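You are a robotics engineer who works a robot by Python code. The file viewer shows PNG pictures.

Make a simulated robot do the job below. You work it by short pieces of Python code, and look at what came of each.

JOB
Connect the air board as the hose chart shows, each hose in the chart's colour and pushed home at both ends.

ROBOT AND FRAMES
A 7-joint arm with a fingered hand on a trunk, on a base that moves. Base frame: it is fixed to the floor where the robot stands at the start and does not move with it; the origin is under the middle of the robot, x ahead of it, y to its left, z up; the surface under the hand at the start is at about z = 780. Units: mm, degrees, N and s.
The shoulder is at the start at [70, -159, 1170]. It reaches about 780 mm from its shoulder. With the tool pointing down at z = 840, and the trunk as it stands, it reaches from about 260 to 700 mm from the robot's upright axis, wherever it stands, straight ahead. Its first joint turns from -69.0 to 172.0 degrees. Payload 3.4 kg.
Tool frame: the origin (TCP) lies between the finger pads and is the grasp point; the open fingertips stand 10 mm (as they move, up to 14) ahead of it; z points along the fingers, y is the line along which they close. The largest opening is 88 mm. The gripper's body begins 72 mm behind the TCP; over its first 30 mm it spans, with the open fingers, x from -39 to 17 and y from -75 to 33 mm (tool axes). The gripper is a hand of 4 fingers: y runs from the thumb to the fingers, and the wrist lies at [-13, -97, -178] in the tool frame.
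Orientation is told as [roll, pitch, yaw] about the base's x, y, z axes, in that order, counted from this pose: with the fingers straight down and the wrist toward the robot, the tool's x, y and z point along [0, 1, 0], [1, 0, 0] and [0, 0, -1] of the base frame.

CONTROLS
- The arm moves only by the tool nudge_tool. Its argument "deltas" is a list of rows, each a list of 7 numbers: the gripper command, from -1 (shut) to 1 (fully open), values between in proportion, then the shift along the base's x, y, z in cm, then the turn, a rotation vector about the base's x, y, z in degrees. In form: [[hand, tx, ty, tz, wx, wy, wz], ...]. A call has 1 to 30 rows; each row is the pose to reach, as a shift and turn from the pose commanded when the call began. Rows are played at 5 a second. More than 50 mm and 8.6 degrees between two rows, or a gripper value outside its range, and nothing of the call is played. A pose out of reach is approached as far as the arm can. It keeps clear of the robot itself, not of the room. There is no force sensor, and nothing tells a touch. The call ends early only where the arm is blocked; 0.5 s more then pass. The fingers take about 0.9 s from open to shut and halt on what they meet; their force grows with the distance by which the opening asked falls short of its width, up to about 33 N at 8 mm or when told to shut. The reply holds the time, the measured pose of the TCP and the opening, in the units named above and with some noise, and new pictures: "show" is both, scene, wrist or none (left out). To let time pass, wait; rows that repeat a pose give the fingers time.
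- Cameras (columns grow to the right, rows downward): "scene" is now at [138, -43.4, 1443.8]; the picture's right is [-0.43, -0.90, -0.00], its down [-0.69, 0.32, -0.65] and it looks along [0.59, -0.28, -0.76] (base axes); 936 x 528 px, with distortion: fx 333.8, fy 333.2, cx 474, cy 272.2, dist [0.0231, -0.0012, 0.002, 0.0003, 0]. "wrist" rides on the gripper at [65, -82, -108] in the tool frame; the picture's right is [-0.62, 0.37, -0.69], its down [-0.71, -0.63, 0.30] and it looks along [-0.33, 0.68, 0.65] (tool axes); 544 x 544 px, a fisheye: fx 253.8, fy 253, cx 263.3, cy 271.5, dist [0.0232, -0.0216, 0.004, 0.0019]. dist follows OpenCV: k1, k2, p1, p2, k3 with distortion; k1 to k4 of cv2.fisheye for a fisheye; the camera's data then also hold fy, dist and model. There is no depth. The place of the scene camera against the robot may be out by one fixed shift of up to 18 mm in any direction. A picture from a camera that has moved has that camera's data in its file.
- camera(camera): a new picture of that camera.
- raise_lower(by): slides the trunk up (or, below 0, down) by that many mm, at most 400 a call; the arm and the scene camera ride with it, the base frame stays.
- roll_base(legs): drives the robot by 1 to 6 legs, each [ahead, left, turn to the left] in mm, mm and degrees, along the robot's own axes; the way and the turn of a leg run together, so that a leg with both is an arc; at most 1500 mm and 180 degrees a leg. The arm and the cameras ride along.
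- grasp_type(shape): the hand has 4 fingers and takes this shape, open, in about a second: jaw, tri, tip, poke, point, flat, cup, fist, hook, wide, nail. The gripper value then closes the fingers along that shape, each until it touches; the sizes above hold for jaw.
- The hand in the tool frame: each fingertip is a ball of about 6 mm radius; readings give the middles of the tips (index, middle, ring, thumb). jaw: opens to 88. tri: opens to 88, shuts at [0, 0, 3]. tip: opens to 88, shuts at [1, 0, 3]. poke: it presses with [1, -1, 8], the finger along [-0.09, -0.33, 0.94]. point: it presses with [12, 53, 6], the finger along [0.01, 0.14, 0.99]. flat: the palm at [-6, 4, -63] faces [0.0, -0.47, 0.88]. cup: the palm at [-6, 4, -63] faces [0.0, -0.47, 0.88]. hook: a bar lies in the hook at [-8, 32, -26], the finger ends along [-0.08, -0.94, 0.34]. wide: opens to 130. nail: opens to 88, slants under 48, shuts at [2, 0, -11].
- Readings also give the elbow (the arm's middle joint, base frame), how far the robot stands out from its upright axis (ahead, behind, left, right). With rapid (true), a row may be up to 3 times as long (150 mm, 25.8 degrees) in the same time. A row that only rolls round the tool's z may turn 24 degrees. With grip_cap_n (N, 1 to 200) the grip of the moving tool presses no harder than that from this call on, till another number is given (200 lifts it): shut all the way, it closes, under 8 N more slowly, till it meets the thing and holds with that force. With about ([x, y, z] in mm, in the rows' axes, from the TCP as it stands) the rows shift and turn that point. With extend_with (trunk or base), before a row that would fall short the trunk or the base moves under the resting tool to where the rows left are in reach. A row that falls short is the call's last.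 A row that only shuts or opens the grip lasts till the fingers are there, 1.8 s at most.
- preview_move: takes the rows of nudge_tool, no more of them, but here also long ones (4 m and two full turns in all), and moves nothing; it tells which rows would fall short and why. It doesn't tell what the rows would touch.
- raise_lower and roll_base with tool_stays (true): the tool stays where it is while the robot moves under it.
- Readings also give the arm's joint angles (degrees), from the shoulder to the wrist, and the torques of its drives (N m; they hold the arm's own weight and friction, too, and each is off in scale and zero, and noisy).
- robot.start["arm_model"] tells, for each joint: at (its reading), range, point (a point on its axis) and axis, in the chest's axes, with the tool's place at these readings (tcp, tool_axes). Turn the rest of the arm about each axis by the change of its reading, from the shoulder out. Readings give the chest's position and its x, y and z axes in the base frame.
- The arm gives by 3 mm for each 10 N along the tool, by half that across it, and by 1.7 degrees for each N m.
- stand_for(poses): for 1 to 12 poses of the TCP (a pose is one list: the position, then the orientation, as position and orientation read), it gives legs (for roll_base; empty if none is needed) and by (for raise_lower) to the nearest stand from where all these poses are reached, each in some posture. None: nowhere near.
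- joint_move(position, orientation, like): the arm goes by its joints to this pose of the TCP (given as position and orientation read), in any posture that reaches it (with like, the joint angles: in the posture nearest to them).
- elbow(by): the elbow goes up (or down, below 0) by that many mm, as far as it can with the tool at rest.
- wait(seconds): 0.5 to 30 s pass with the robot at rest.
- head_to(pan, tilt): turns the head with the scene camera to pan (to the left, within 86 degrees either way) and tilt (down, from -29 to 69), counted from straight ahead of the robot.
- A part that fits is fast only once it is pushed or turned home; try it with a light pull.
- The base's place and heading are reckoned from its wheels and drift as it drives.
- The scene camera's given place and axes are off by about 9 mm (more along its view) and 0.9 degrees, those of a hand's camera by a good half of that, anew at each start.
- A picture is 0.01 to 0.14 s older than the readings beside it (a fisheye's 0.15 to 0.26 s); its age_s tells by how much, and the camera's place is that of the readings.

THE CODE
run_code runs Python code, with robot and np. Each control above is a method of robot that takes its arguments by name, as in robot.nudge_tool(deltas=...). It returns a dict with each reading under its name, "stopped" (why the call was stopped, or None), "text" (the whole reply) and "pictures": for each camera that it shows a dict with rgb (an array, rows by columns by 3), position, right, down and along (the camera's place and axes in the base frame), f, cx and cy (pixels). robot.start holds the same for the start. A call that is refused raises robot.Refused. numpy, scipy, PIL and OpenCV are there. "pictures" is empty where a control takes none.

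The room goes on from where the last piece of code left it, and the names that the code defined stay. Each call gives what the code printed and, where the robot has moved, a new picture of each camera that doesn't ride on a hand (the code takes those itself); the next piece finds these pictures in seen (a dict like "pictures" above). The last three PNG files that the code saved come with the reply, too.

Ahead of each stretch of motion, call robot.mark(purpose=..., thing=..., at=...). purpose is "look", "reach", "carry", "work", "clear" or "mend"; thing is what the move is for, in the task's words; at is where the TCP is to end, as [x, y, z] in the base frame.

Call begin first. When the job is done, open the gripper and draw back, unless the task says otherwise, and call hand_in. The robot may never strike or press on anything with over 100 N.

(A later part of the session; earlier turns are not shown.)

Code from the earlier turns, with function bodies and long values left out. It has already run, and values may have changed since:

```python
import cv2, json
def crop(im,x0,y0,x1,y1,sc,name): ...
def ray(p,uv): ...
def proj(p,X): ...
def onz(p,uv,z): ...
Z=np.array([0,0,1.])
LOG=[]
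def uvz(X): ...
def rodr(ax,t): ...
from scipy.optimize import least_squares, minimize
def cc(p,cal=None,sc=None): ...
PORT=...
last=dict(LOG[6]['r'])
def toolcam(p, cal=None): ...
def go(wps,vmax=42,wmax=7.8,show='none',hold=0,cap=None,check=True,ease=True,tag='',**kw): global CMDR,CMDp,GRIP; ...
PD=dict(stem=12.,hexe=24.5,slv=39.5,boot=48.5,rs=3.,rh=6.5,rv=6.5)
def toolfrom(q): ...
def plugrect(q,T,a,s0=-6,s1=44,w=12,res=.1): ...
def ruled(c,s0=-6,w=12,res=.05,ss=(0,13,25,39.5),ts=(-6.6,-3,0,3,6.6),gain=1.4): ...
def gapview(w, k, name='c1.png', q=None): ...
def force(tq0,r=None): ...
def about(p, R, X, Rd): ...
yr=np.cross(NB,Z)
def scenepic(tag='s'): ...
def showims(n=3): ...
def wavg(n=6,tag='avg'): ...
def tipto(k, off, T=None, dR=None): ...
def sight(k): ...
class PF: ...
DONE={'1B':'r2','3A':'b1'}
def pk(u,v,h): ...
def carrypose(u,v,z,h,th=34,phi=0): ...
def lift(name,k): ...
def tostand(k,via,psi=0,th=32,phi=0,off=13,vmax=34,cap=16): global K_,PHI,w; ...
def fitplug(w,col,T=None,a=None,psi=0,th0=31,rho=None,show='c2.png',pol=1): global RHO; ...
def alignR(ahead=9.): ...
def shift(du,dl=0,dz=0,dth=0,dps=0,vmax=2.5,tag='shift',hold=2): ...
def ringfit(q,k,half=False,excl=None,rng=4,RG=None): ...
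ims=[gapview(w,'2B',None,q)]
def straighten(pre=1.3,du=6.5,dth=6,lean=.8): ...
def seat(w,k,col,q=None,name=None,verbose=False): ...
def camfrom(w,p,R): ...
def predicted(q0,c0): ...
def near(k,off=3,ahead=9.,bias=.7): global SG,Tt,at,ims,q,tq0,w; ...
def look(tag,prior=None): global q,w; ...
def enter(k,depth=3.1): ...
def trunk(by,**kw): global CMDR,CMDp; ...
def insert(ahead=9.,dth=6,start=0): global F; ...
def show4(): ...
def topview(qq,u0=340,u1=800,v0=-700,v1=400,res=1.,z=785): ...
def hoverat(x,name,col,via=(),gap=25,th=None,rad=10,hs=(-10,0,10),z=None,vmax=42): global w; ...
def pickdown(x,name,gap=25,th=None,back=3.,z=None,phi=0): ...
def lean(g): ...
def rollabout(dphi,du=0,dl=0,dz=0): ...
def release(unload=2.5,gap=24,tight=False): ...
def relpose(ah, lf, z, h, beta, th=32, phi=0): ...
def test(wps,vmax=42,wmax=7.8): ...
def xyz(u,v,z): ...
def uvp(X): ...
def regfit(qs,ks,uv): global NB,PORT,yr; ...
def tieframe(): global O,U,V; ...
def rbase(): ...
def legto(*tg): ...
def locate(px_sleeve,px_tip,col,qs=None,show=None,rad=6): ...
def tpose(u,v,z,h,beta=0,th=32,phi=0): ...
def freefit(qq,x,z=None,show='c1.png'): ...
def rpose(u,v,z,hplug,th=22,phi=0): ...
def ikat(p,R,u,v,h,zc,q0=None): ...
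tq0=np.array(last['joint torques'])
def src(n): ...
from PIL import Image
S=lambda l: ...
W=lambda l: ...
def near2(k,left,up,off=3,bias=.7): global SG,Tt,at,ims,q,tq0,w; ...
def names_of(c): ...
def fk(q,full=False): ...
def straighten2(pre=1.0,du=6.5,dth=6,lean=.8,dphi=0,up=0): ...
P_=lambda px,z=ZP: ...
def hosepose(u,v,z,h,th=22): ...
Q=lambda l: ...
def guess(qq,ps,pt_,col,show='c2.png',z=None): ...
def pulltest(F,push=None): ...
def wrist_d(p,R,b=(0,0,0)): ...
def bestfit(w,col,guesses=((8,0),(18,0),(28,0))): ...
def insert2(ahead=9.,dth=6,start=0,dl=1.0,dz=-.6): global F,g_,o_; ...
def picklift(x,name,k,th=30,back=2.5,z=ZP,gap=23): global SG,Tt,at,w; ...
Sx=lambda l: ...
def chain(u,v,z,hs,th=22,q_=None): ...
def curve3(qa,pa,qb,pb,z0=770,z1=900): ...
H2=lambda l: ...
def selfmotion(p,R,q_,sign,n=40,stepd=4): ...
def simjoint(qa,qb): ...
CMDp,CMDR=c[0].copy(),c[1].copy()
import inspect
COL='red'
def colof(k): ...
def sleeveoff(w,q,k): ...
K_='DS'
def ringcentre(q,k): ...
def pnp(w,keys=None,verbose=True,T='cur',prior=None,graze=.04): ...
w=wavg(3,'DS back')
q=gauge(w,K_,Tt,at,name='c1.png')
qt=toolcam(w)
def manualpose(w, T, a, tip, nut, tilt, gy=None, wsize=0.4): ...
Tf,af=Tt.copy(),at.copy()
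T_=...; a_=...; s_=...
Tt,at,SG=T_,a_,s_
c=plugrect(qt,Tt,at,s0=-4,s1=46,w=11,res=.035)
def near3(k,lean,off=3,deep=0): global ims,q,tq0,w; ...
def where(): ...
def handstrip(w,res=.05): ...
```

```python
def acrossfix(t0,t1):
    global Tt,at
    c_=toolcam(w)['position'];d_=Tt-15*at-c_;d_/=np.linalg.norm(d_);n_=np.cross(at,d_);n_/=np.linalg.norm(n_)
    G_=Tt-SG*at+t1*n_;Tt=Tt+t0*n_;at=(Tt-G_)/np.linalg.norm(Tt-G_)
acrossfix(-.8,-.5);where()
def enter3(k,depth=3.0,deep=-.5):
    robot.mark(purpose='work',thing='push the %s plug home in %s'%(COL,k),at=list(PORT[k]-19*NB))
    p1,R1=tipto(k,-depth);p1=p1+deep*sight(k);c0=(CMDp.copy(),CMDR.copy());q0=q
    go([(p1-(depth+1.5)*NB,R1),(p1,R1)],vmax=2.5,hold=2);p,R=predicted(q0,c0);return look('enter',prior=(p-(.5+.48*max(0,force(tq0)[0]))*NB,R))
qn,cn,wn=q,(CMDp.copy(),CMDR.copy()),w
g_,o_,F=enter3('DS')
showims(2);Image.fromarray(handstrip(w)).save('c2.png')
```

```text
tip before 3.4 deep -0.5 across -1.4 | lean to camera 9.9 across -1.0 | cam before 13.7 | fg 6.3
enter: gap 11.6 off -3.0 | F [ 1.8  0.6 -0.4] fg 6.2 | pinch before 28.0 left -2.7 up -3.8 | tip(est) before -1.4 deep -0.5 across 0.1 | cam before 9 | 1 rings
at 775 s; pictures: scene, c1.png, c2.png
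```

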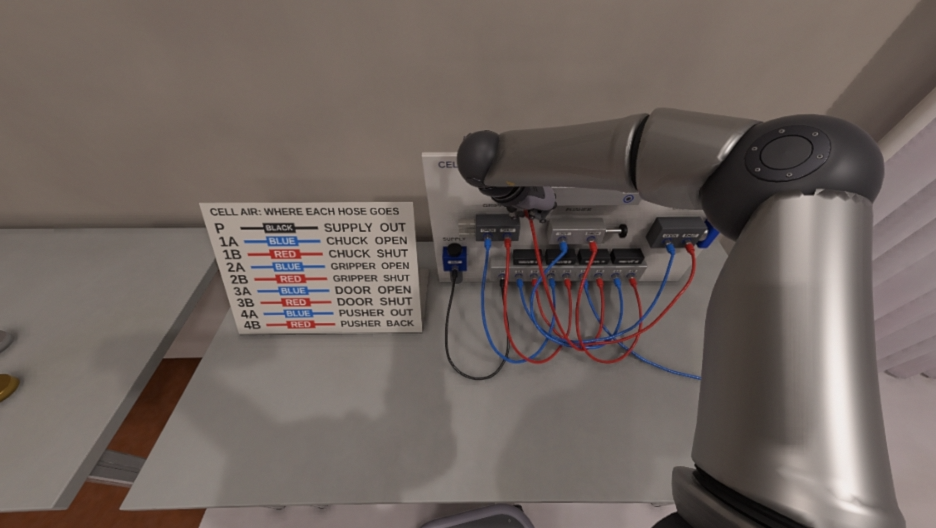

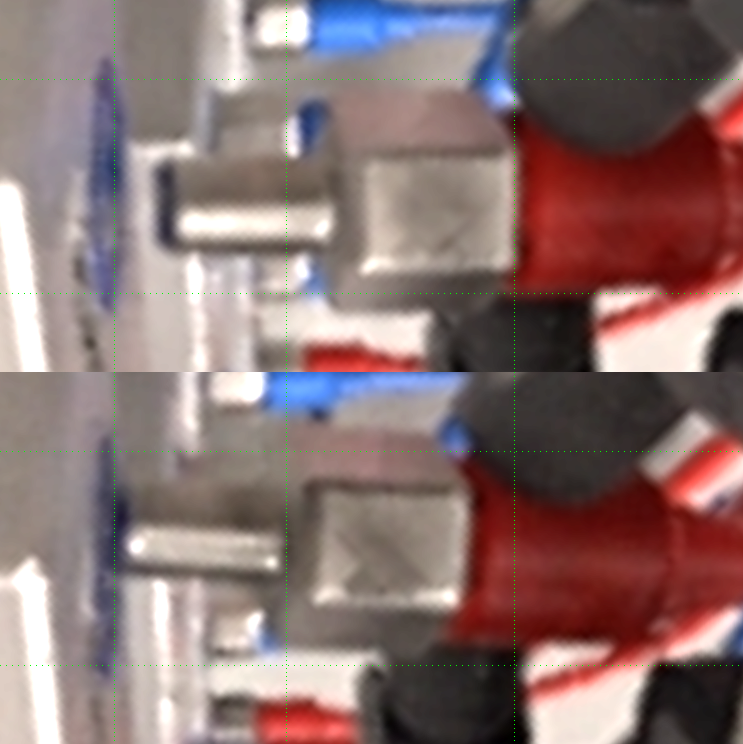

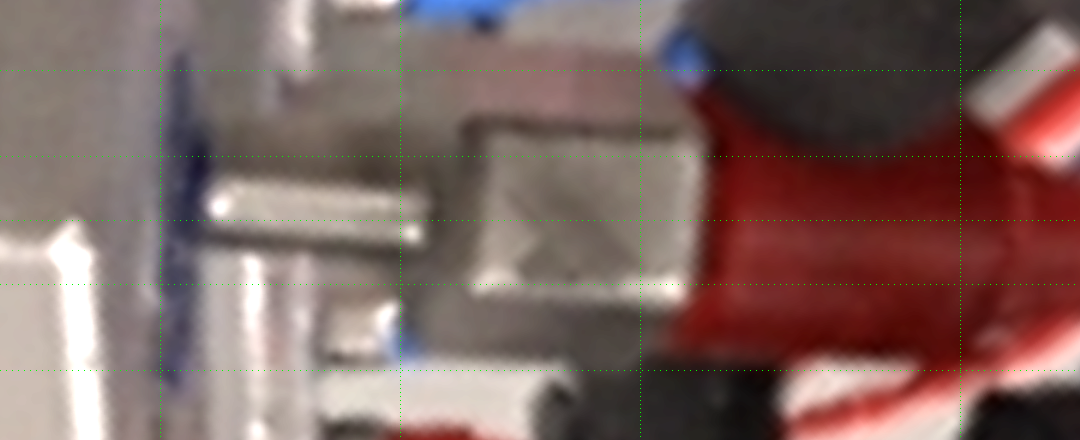

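```python
sg=sight('DS');ac=np.cross(NB,sg);c0=(CMDp.copy(),CMDR.copy());q0=q
X=CMDp+CMDR@Tt-1.5*NB+2.0*ac-2*sg      # the tip as it stands
axr=np.cross(-sg,NB);axr/=np.linalg.norm(axr)   # turning about this takes the lean toward the camera out
def tipturn(deg,sh): 
    p1,R1=about(c0[0],c0[1],X,rodr(axr,np.radians(deg)));return p1+sh,R1
t_=(rodr(axr,np.radians(5))@(NB-.2*sg))@sg;print('check sign',t_)
assert t_>-.2
wps=[tipturn(1.5,-2.6*ac+.3*NB),tipturn(4.5,-2.4*ac+2.2*sg+.8*NB),tipturn(8,-2.3*ac+4.6*sg+1.6*NB)]
robot.mark(purpose='work',thing='push the red plug home in DS',at=list(PORT['DS']-19*NB))
go(wps,vmax=2.,wmax=1.4,hold=2,ease=False)
F=force(tq0);p_,R_=predicted(qn,cn);w=wavg(3,'DS slide');q=camfrom(w,p_-(.5+.48*max(0,F[0]))*NB,R_);print(F,last['finger_gap']);where()
ims.append(gapview(w,'DS',None,q));showims(2);Image.fromarray(handstrip(w)).save('c2.png');crop(w['rgb'],150,190,350,390,5,'w0.png')
```

```text
check sign -0.11208319687069095
[-0.1  0.1 -0.5] 6.2
tip before -3.8 deep 4.3 across -2.4 | lean to camera 1.9 across -1.1 | cam before -12.0 | fg 6.2
at 777 s; pictures: scene, c1.png, c2.png, w0.png
```

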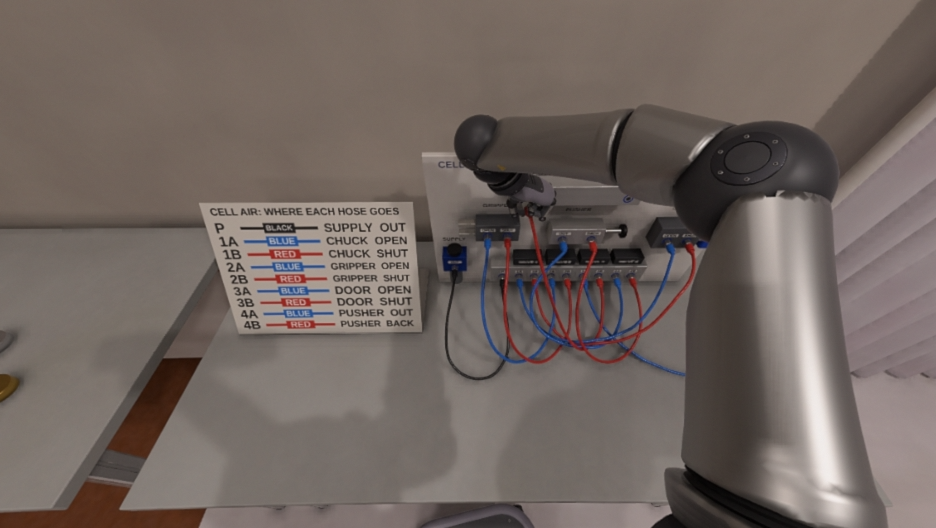

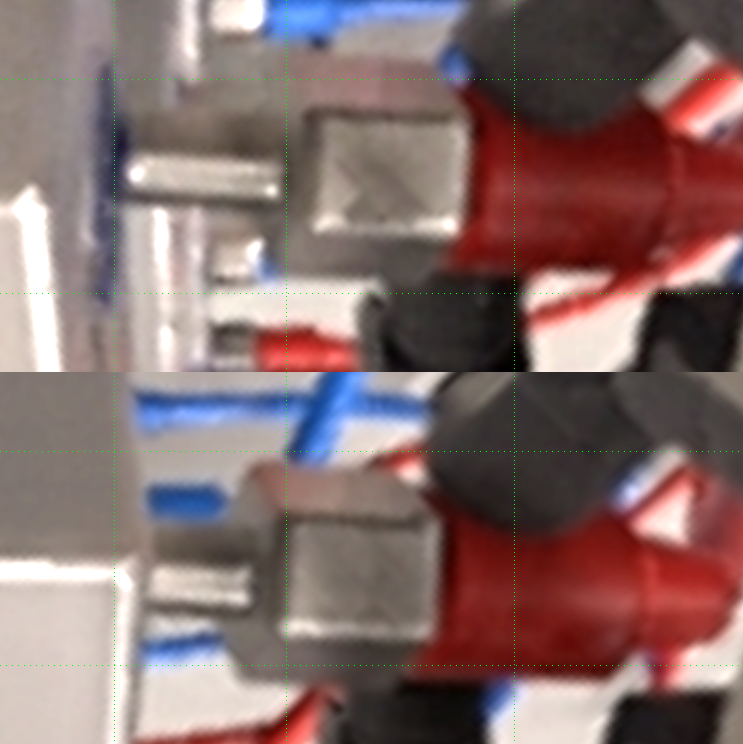

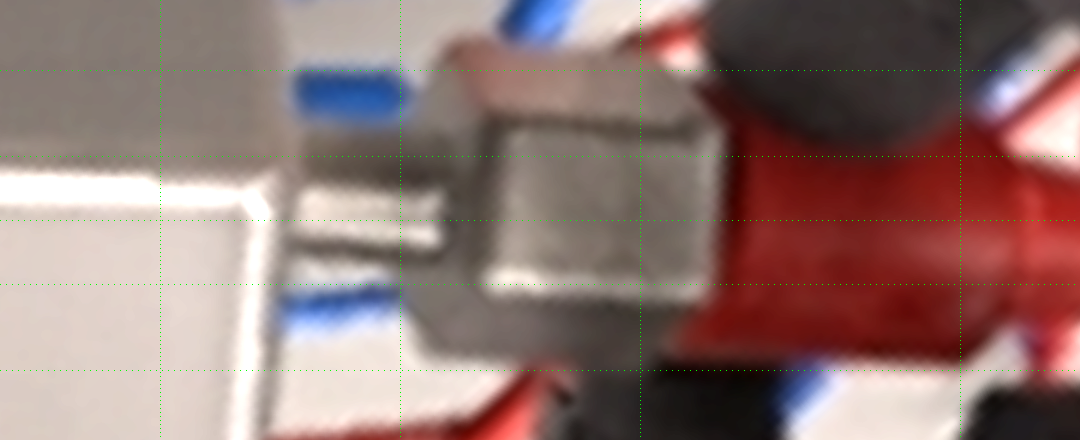

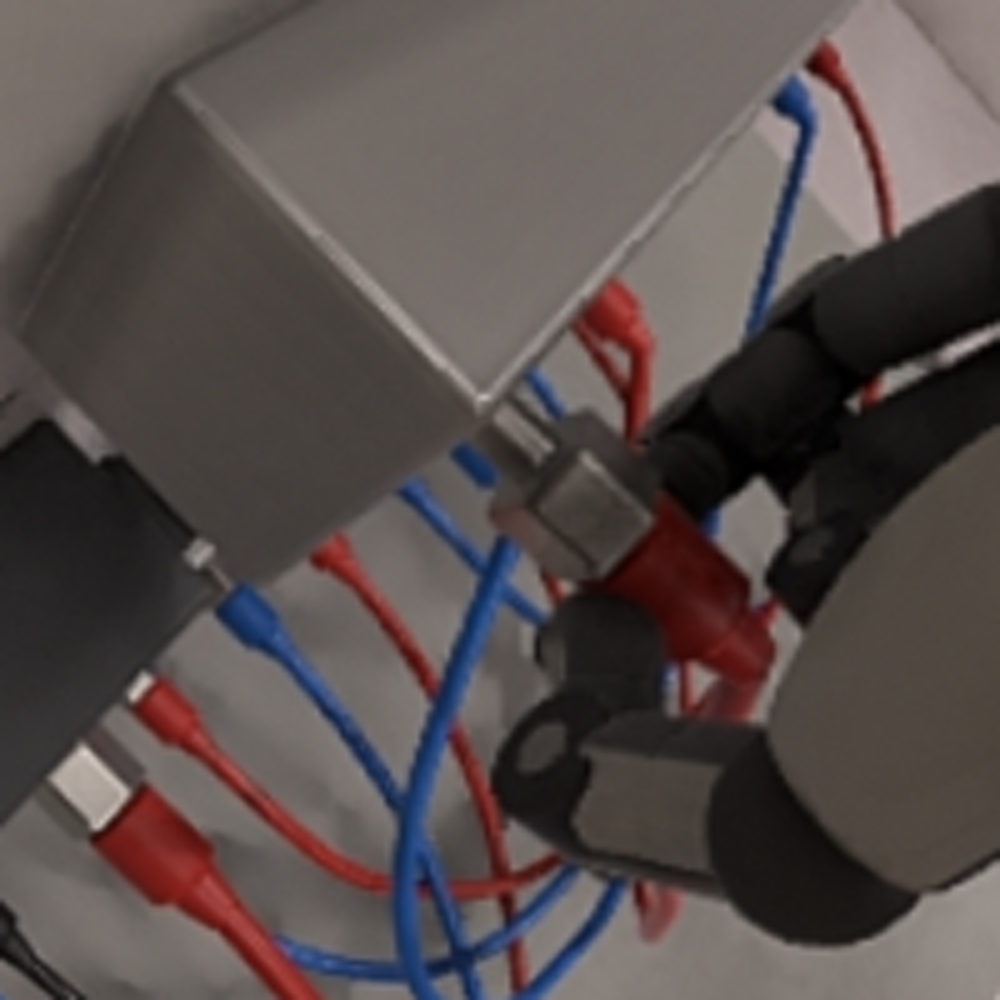

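```python
def cornerpx(qq,guess_,r=4):
    im=qq['rgb'].astype(float).mean(2);x0,y0=np.round(guess_).astype(int);P=cv2.resize(im[y0-r:y0+r+1,x0-r:x0+r+1].astype(np.float32),None,fx=10,fy=10,interpolation=cv2.INTER_CUBIC)
    j,i=np.unravel_index(P.argmax(),P.shape);return np.array([x0-r+(i+.5)/10-.5,y0-r+(j+.5)/10-.5])
tags=[(i,p['tag']) for i,p in enumerate(LOG) if str(p['tag']).startswith('DS')];print(tags)
refs=[]
for i,t in tags:
    if t in('DS stand','DS back','DS stuck'): refs.append((t,pnp(LOG[i],verbose=True,T=None)))
refs.append(('near2',qn))
Cg=PORT['DS']+22*Z-24*yr+1*NB
tiles=[]
for t,qq_ in refs+[('now',q)]:
    g=proj(qq_,[Cg])[0];x0,y0=np.round(g).astype(int)
    tl=np.array(Image.fromarray(qq_['rgb'][y0-15:y0+15,x0-15:x0+15]).resize((300,300),Image.BICUBIC));tiles.append(np.clip(tl*1.6,0,255).astype(np.uint8));print(t,g,(x0-15,y0-15),uvp(qq_['position']))
Image.fromarray(np.hstack(tiles)).save('c1.png')
```

```text
[(352, 'DS stand'), (353, 'DS near'), (354, 'DS enter'), (355, 'DS straighten'), (356, 'DS stuck'), (357, 'DS back'), (358, 'DS near'), (359, 'DS enter'), (360, 'DS slide')]
pnp DS 0.88 (0.0,0.0) | d [-1.46 -0.28  0.  ] [ 0.    0.05 -0.04]
pnp GO 0.89 (0.1,0.0) GS 0.92 (-0.2,0.0) DS 0.69 (0.0,0.0) | d [-1.03  0.77 -0.7 ] [ 0.08  0.03 -0.02]
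pnp GO 0.89 (-0.2,0.1) GS 0.88 (0.1,0.1) DS 0.88 (0.0,-0.0) | d [-2.01 -0.35  0.59] [ 0.03  0.05 -0.06]
DS stand [189.2 255.9] (np.int64(174), np.int64(241)) [ 776.     5.1 1186.6]
DS stuck [222.4 269.6] (np.int64(207), np.int64(255)) [ 767.4    9.6 1187.3]
DS back [210.5 264.9] (np.int64(196), np.int64(250)) [ 762.1    5.9 1185.9]
near2 [222.5 255.4] (np.int64(207), np.int64(240)) [ 775.4    9.1 1180.3]
now [241.3 279.5] (np.int64(226), np.int64(264)) [ 801.1    5.5 1177.6]
at 777 s; pictures: c1.png
```

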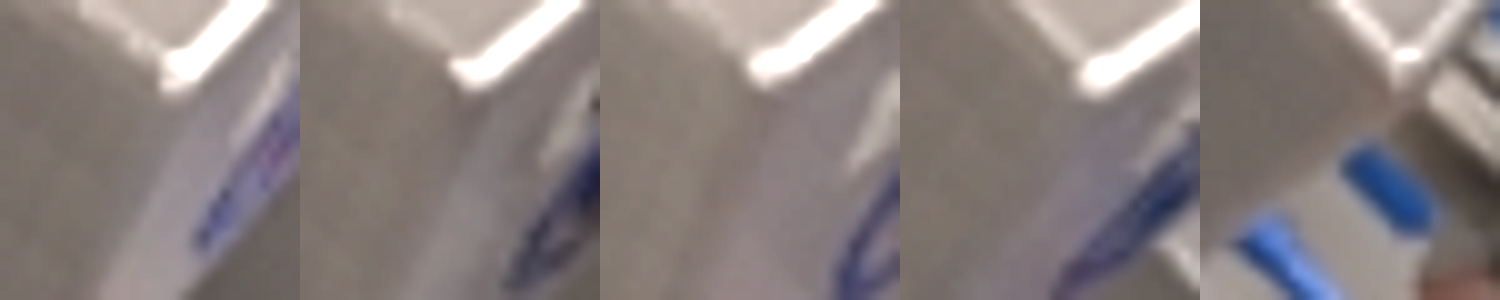

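```python
cp=[np.array([174+17.6-.5,241+7.3-.5]),np.array([207+17.4-.5,255+7.1-.5]),np.array([196+16.8-.5,250+6.9-.5]),np.array([207+19.8-.5,240+7.5-.5])]
f_=lambda X:np.r_[np.concatenate([proj(r[1],[X])[0]-c for r,c in zip(refs,cp)])/.25,(uvz(X-PORT['DS'])[0]-1.5)/.6]
o=least_squares(f_,Cg);CORN=o.x;print(uvz(CORN-PORT['DS']),o.fun.round(1))
def bycorner(qq,px):
    r0=ray(qq,[px])[0] if True else None
    r0=r0/np.linalg.norm(r0);d=CORN-qq['position'];sh=d-r0*(d@r0);o=dict(qq);o['position']=qq['position']+sh;print('camera shift',uvz(sh));return o
print(proj(q,[CORN]))
q=bycorner(q,np.array([226+20.6-.5,264+6.2-.5]));where();print(seat(w,'DS',COL,q))
ims[-1]=gapview(w,'DS',None,q);showims(2)
```

```text
[ 1.7 23.5 26.4] [ 0.1 -0.4  1.3 -0.6 -1.   0.  -0.4  0.9  0.3]
[[246.5 272.3]]
camera shift [-0.8  0.5 -0.3]
tip before -3.0 deep 4.2 across -1.8 | lean to camera 1.9 across -1.1 | cam before -11.2 | fg 6.2
(np.float64(11.400000000000023), np.float64(2.6999999999999797))
at 777 s; pictures: c1.png
```

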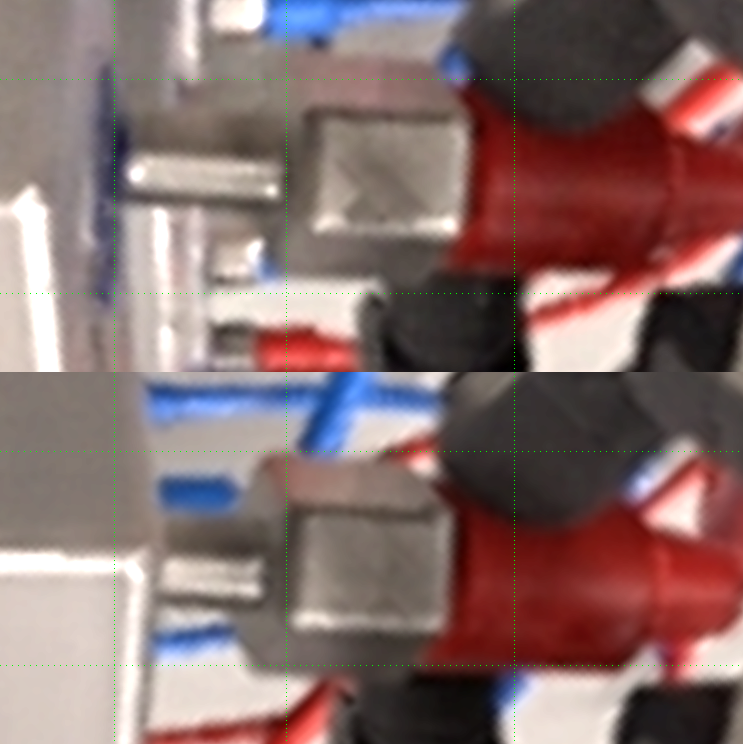

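```python
B_=uvp(onz(q,[(150+178/5,190+88/5)],CORN[2]))[0];print('cylinder back corner',B_)
qs_=refs[0][1]
for px in [(50,143),(150,103),(250,89),(25,156)]:
    d0=uvz(ray(qs_,[px])[0]);r0=uvp(qs_['position']);print(px,(r0+d0*(B_[0]+1-r0[0])/d0[0]).round(0))
print(uvp(q['position']),last['joint torques'],tq0,last['joint angles'])
qs=scenepic();crop(qs['rgb'],430,90,590,250,6,'c1.png');crop(w['rgb'],0,0,544,544,2,'w0.png')
print(proj(qs,[q['position']]))
```

```text
cylinder back corner [ 823.8  -56.2 1109. ]
(50, 143) [ 825.  -21. 1152.]
(150, 103) [ 825.  -54. 1153.]
(250, 89) [ 825. -126. 1154.]
(25, 156) [ 825.  -14. 1151.]
[ 800.3    6.  1177.2] [12.46, -1.84, 3.71, -2.94, -0.45, 0.17, -0.03] [12.6 -1.9  3.9 -2.7 -0.6  0.2  0.1] [121.6, 24.2, 46.0, 78.9, 94.4, 91.2, -40.0]
[[477.3 149.6]]
at 777 s; pictures: c1.png, w0.png
```

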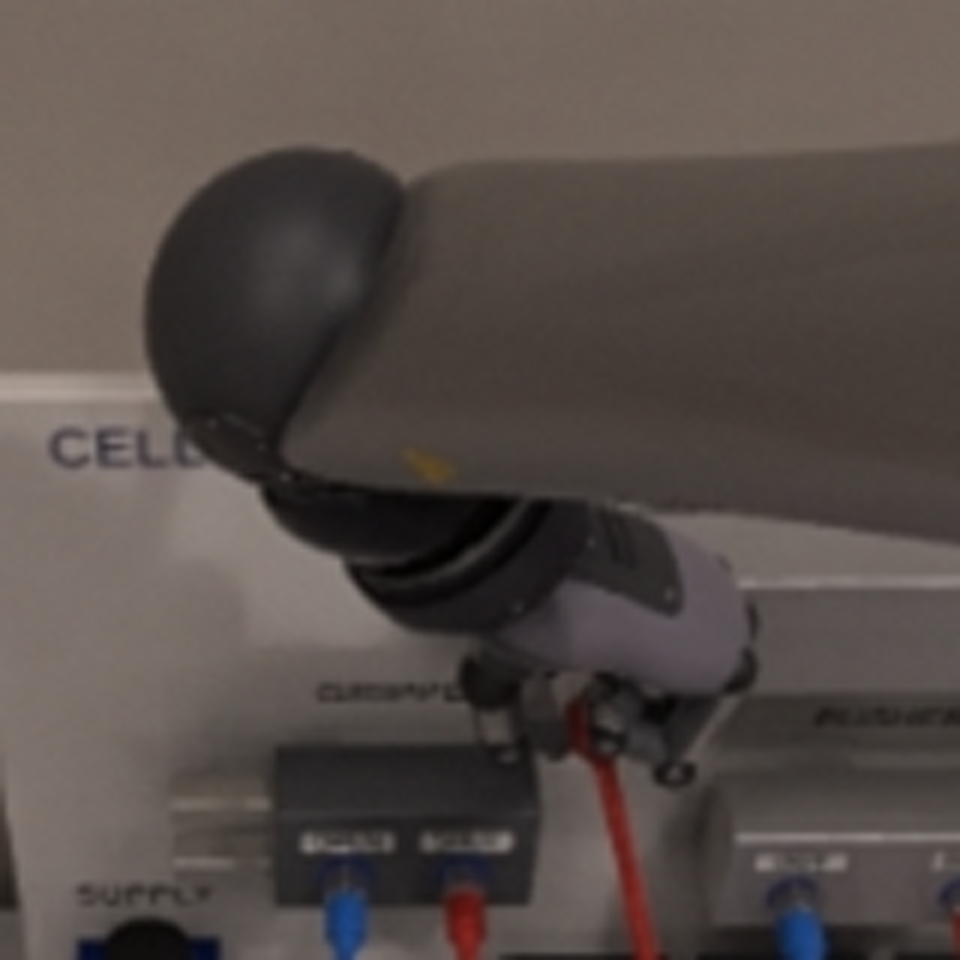

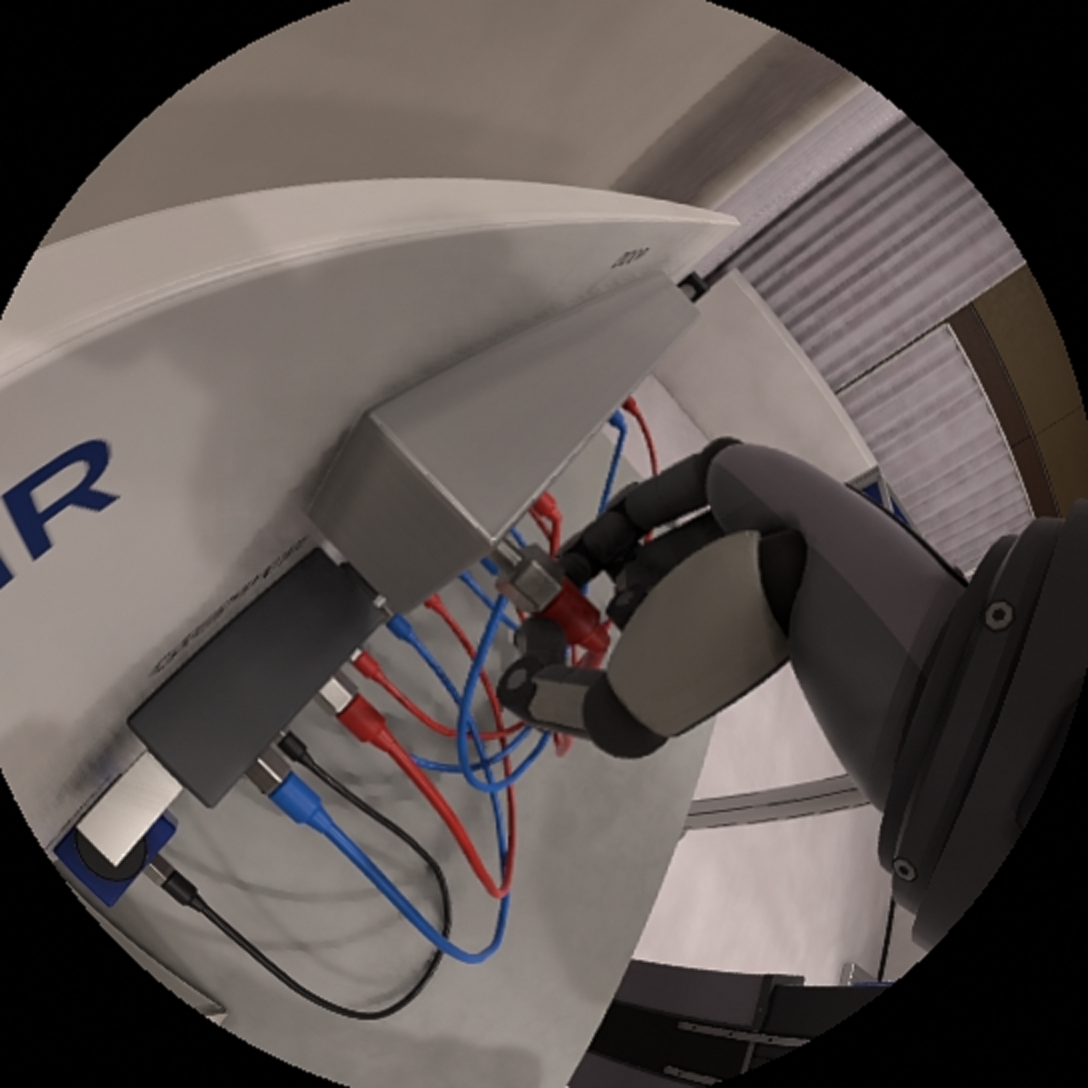

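```python
def lookc(tag,q0,c0,F0=0,px=None):
    global w,q
    F=force(tq0);p_,R_=predicted(q0,c0);w=wavg(2,K_+' '+tag);q=camfrom(w,p_-.48*(F[0]-F0)*NB,R_)
    g=proj(q,[CORN])[0];x0,y0=np.round(g).astype(int)
    # match the corner patch against the reference picture
    a_=cv2.resize(w['rgb'][y0-14:y0+14,x0-14:x0+14].astype(np.float32).mean(2),None,fx=6,fy=6,interpolation=cv2.INTER_CUBIC)
    m=cv2.matchTemplate(a_,CT,cv2.TM_CCOEFF_NORMED);j,i=np.unravel_index(m.argmax(),m.shape)
    px=np.array([x0-14+i/6,y0-14+j/6])+CTO;print('corner match %.2f'%m.max(),end=' ');q=bycorner(q,px)
    print('F',F,end=' ');where();ims.append(gapview(w,K_,None,q));return F
xc,yc=246,270
CT=cv2.resize(w['rgb'][yc-8:yc+2,xc-7:xc+4].astype(np.float32).mean(2),None,fx=6,fy=6,interpolation=cv2.INTER_CUBIC);CTO=np.array([226+20.6-.5-(xc-7),264+6.2-.5-(yc-8)])
tq0=np.array(last['joint torques']);c0=(CMDp.copy(),CMDR.copy());q0=q;X=CMDp+CMDR@Tt-3*sg-2.5*NB
wps=[tipturn(.5,1.2*NB+.7*ac),tipturn(1,2.4*NB-1.0*sg),tipturn(1.5,3.6*NB-.7*ac-.6*sg),tipturn(2,4.6*NB-1.0*sg)]
go(wps,vmax=2.,wmax=1.4,hold=2,ease=False)
F=lookc('push',q0,c0);showims(2);Image.fromarray(handstrip(w)).save('c2.png')
```

```text
corner match 0.89 camera shift [ 0.8 -1.1  0.8]
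F [6.6 2.2 1.1] tip before -5.1 deep 3.4 across -3.2 | lean to camera -0.0 across -1.1 | cam before -17.9 | fg 5.2
at 778 s; pictures: scene, c1.png, c2.png
```

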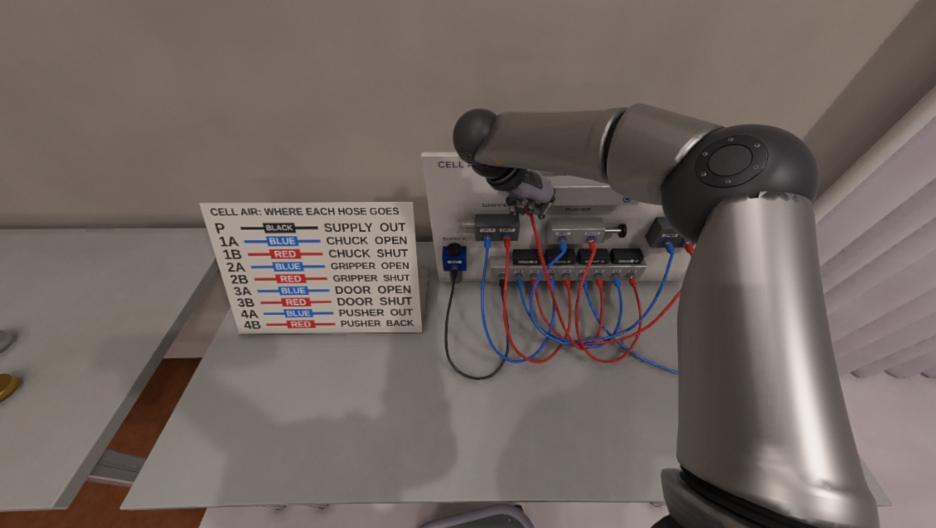

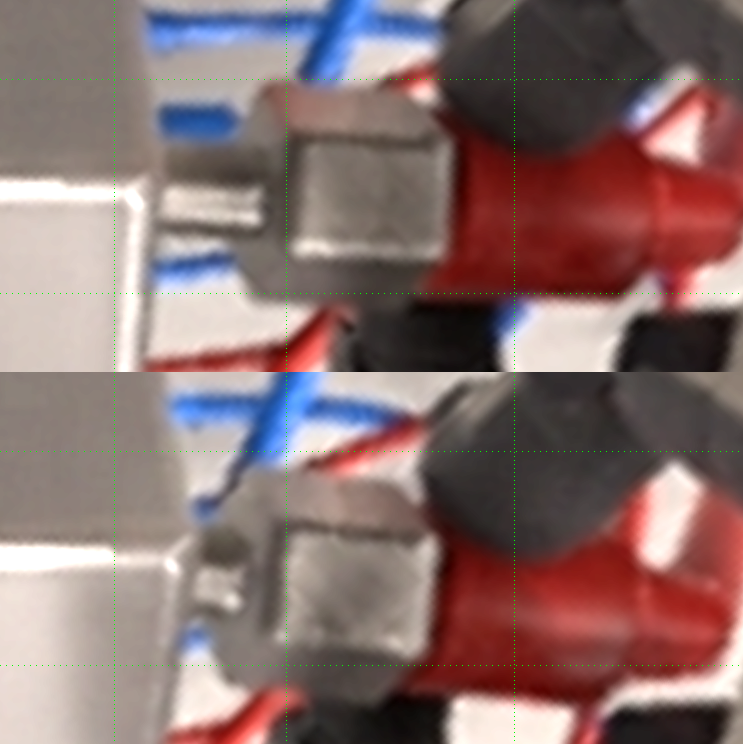

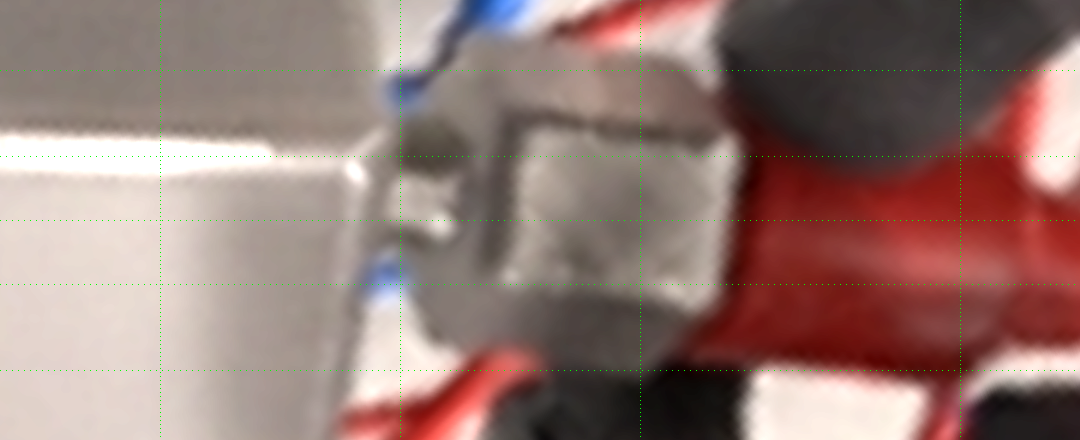

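```python
c0=(CMDp.copy(),CMDR.copy());q0=q;F0=F[0]
wps=[(c0[0]-1.5*sg+1.6*ac,c0[1]),(c0[0]-3.4*sg+1.8*ac+.5*NB,c0[1]),(c0[0]-2.8*sg+3.0*ac+1.2*NB,c0[1]),(c0[0]-3.1*sg+2.3*ac+2*NB,c0[1])]
go(wps,vmax=2.,hold=2,ease=False)
F=lookc('centre',q0,c0,F0);showims(2);Image.fromarray(handstrip(w)).save('c2.png');print(uvp(q['position']))
```

```text
corner match 0.89 camera shift [-0.6  0.4 -0.3]
F [5.7 1.9 1.8] tip before -7.0 deep 0.3 across -0.3 | lean to camera -0.1 across -1.1 | cam before -19.8 | fg 5.2
[ 808.9    9.6 1178.8]
at 780 s; pictures: scene, c1.png, c2.png
```

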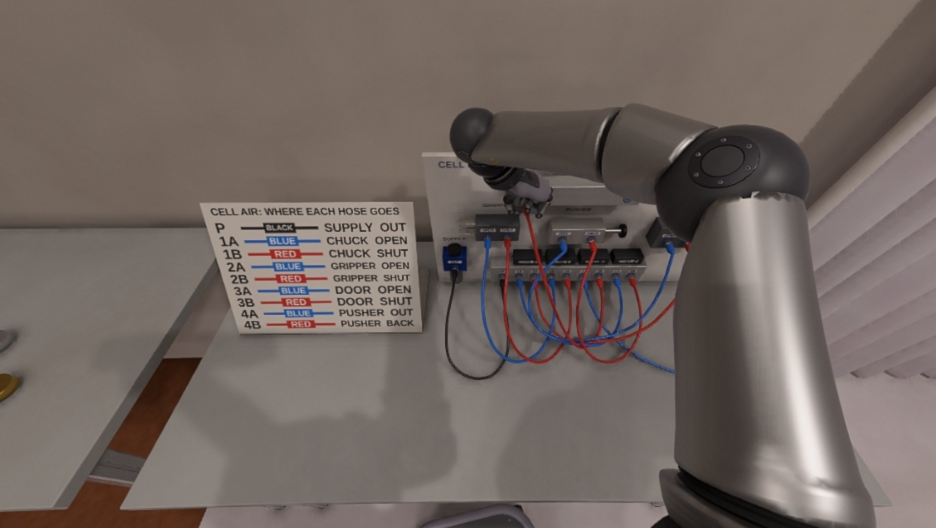

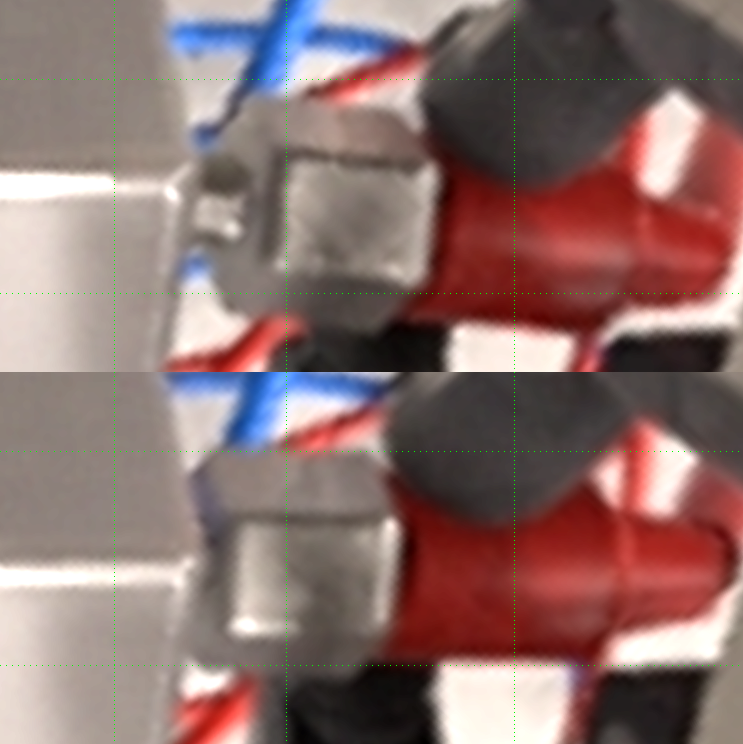

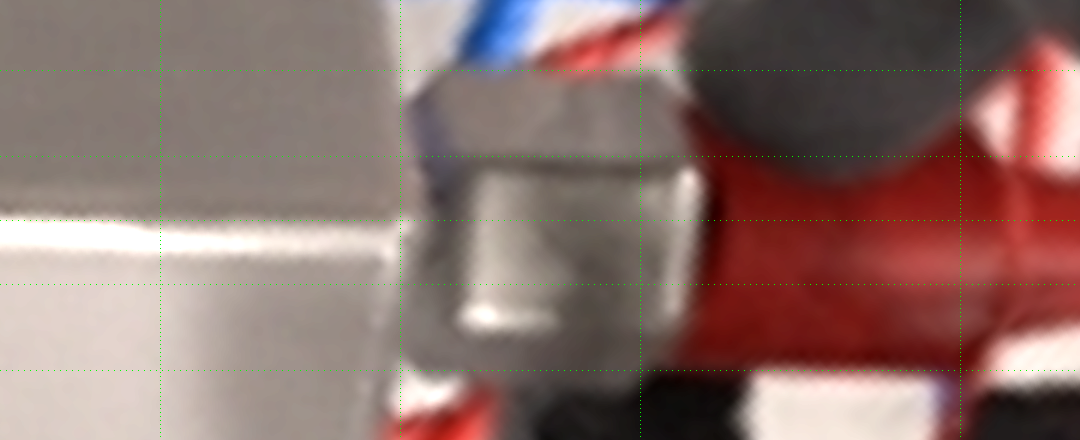

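```python
def wigturn(du,dth,dl=0,dz=0,amp=1.1,n=2):
    c0=(CMDp.copy(),CMDR.copy());X=CMDp+CMDR@(Tt-SG*at);wp=[];D=du*NB-dl*yr+dz*Z
    ax=np.cross(NB,q['position']-PORT[K_]);ax/=np.linalg.norm(ax);ax=ax*.3+CMDR[:,1]*.7;ax/=np.linalg.norm(ax)
    for j in range(4*n):
        f=(j+1)/(4*n);t=j*np.pi/2;p1,R1=about(c0[0],c0[1],X,rodr(ax,np.radians(dth*min(1,f*4/3))))
        wp.append((p1+D*min(1,f*4/3)+amp*(np.cos(t)*Z-np.sin(t)*yr*1.3),R1))
    wp.append((p1+D,R1));go(wp,vmax=2.8,wmax=2.4,hold=2,ease=False)
def deflect():
    p_,R_=predicted(qn,cn);d=uvz(p_-toolfrom(q)[0]);print('commanded minus seen',d,'-> push about %.0f N'%(d[0]/.52));return d
deflect()
c0=(CMDp.copy(),CMDR.copy());q0=q;F0=F[0]
wigturn(8.2,8,dl=0,dz=-.5)
F=lookc('wig',q0,c0,F0);deflect();showims(2);Image.fromarray(handstrip(w)).save('c2.png');print(uvp(q['position']),seat(w,'DS',COL,q),last['fingertips'][0],last['fingertips'][3])
```

```text
commanded minus seen [ 3.8  0.2 -0.2] -> push about 7 N
corner match 0.85 camera shift [ 1.3  0.2 -0.3]
F [11.6  0.5  2.5] tip before -13.4 deep -2.8 across -1.7 | lean to camera 6.8 across -5.1 | cam before -10.3 | fg 5.2
commanded minus seen [5.3 0.1 0.1] -> push about 10 N
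[ 799.4    9.9 1183.5] (np.float64(2.000000000000014), np.float64(2.7999999999999794)) [3.3, 6.9, -9.3] [1.0, -11.2, -12.9]
at 782 s; pictures: scene, c1.png, c2.png
```

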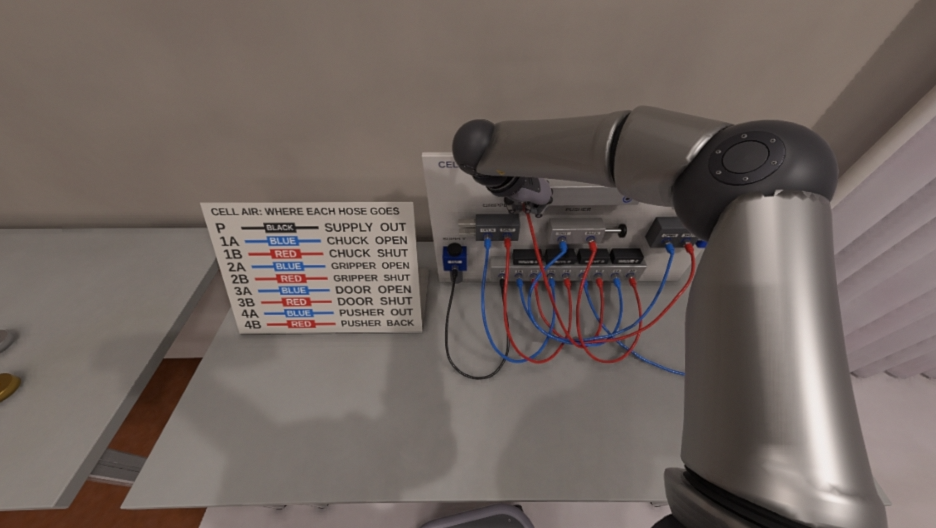

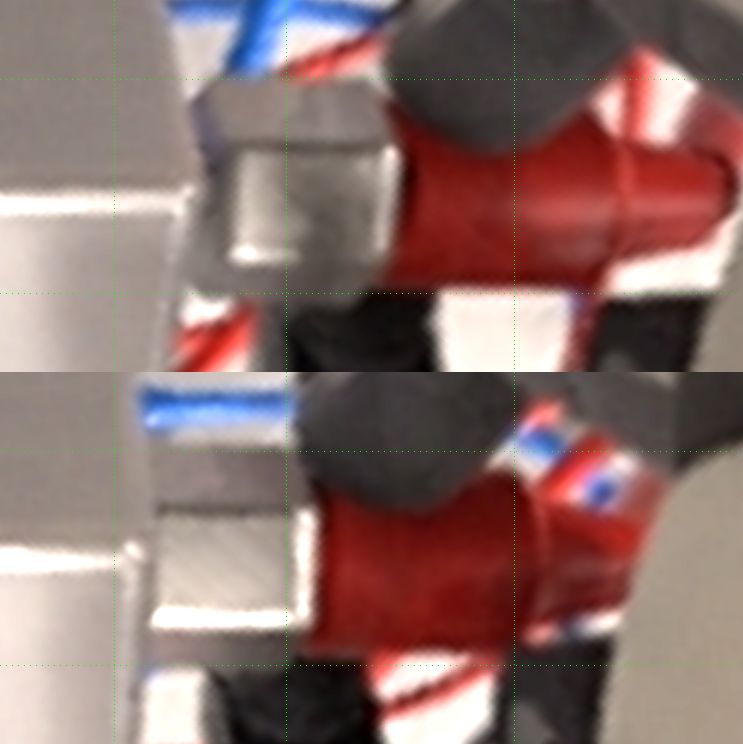

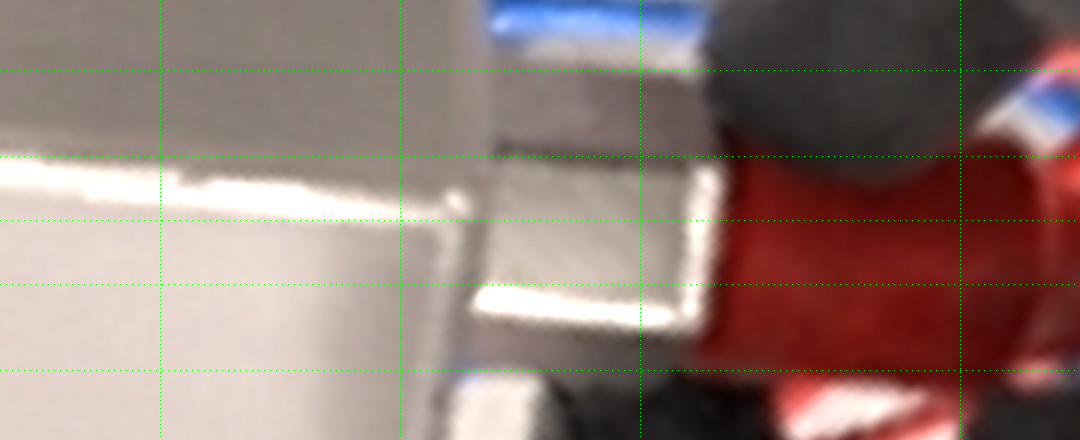

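```python
c0=(CMDp.copy(),CMDR.copy());q0=q;F0=F[0]
wigturn(3.2,9.5,dl=0,dz=-.5,amp=.9,n=2)
F=lookc('wig',q0,c0,F0);deflect()
q=pnp(w,prior=toolfrom(q),T=None);ims[-1]=gapview(w,'DS',None,q)
showims(2);Image.fromarray(handstrip(w)).save('c2.png');print(uvp(q['position']),seat(w,'DS',COL,q),last['fingertips'][0],last['fingertips'][3])
```

```text
corner match 0.81 camera shift [-2.1 -0.4 -0. ]
F [16.4  2.3  4.9] tip before -11.0 deep -6.4 across -3.9 | lean to camera 14.9 across -9.5 | cam before 10.9 | fg 5.1
commanded minus seen [9.7 0.5 0.1] -> push about 19 N
pnp DS 0.69 (-0.1,-0.0) | d [ 2.17  0.52 -0.05] [-0.01 -0.21  0.17]
[ 780.4    8.9 1186.9] (np.float64(0.2000000000000135), np.float64(0.09999999999998899)) [4.2, 6.4, -11.3] [2.8, -11.1, -12.0]
at 783 s; pictures: scene, c1.png, c2.png
```

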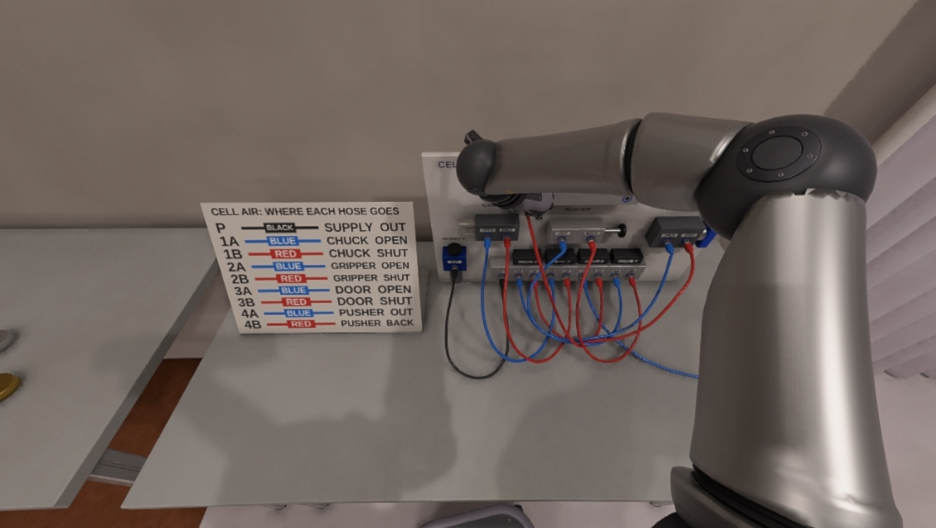

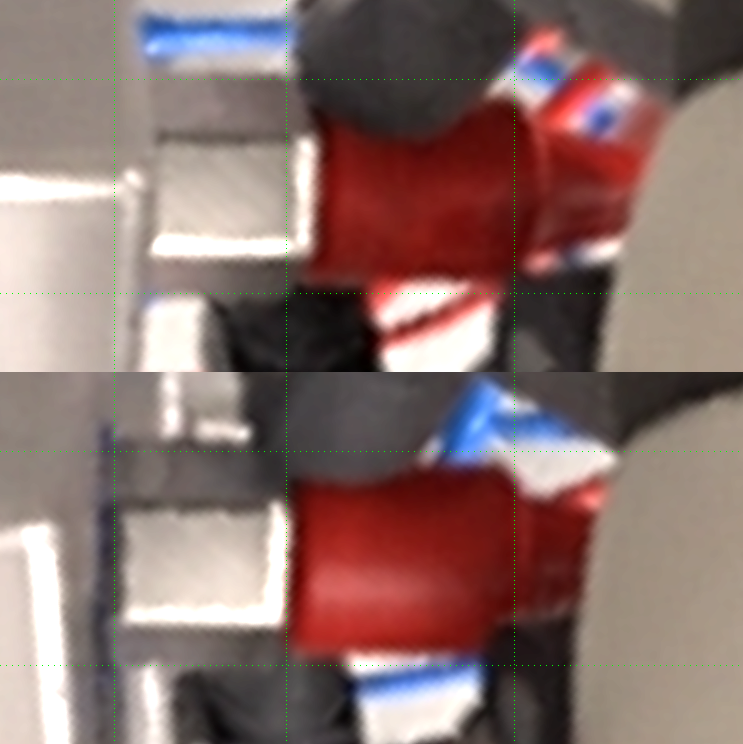

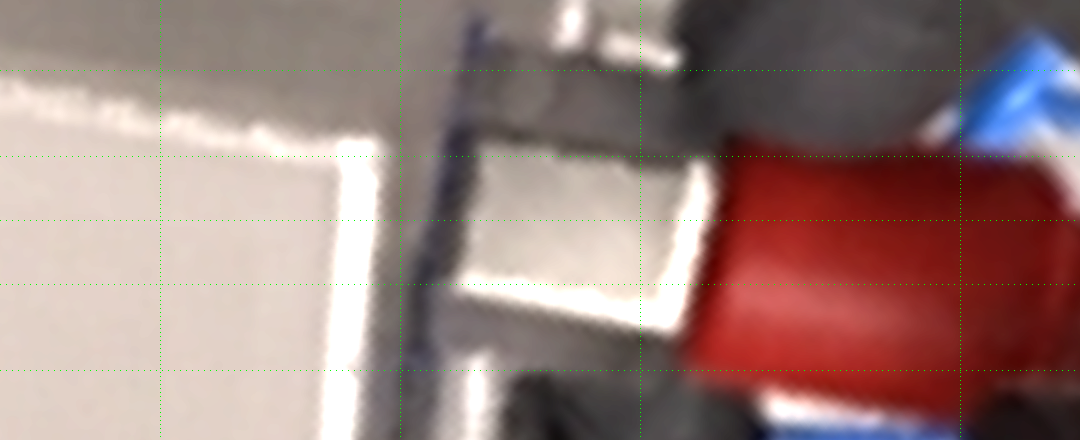

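```python
c0=(CMDp.copy(),CMDR.copy());q0=q
go([(c0[0]-(16.5*.52+4.2)*NB+1.2*yr-.8*Z,CMDR)],vmax=5,hold=2,ease=False)
g_,o_,F=look('pull');deflect()
showims(2)
```

```text
pull: gap 0.1 off 1.9 | F [-4.9 -0.   2.7] fg 4.3 | pinch before 17.3 left -1.2 up -3.7 | tip(est) before -11.1 deep -4.2 across -3.3 | cam before 11 | 1 rings
commanded minus seen [-3.1  0.2  1.4] -> push about -6 N
at 785 s; pictures: scene, c1.png
```

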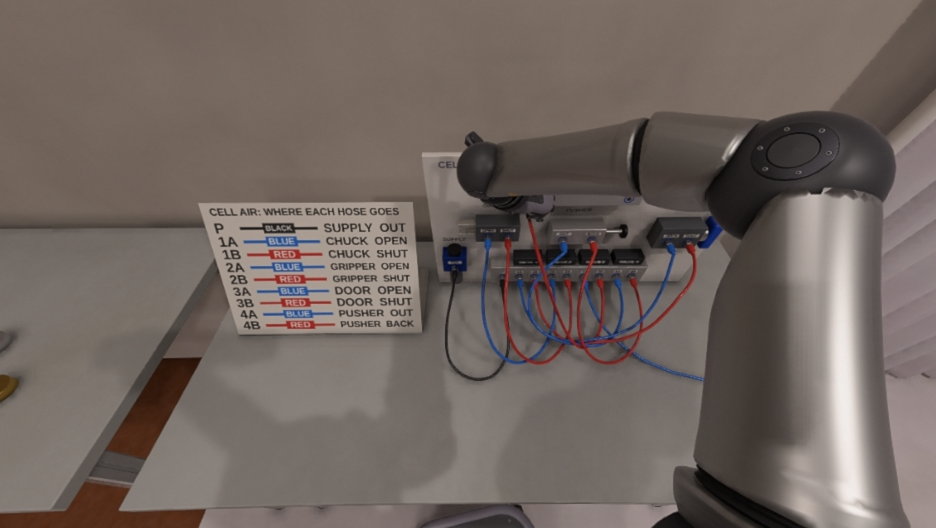

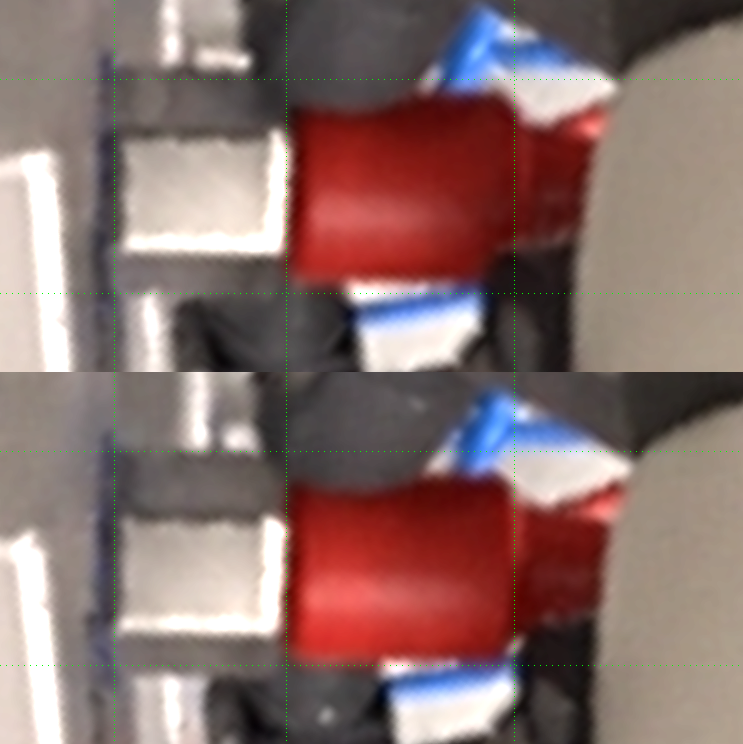

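```python
DONE['DS']='r4'
out=release(unload=2.6,gap=25)
sc=[i for i,p in enumerate(LOG) if p['cam']=='scene'][-4:];print([(i,LOG[i]['r']['clock']) for i in sc])
i_=[i for i in sc if abs(LOG[i]['r']['clock']-760)<1.5][-1];qs0=cc(LOG[i_])
crop(qs0['rgb'],760,360,830,415,12,'c1.png')
qs=scenepic();crop(qs['rgb'],430,200,730,420,4,'w0.png')
```

```text
[(340, 733.6), (345, 747.4), (351, 760.1), (361, 776.6)]
at 786 s; pictures: scene, c1.png, w0.png
```

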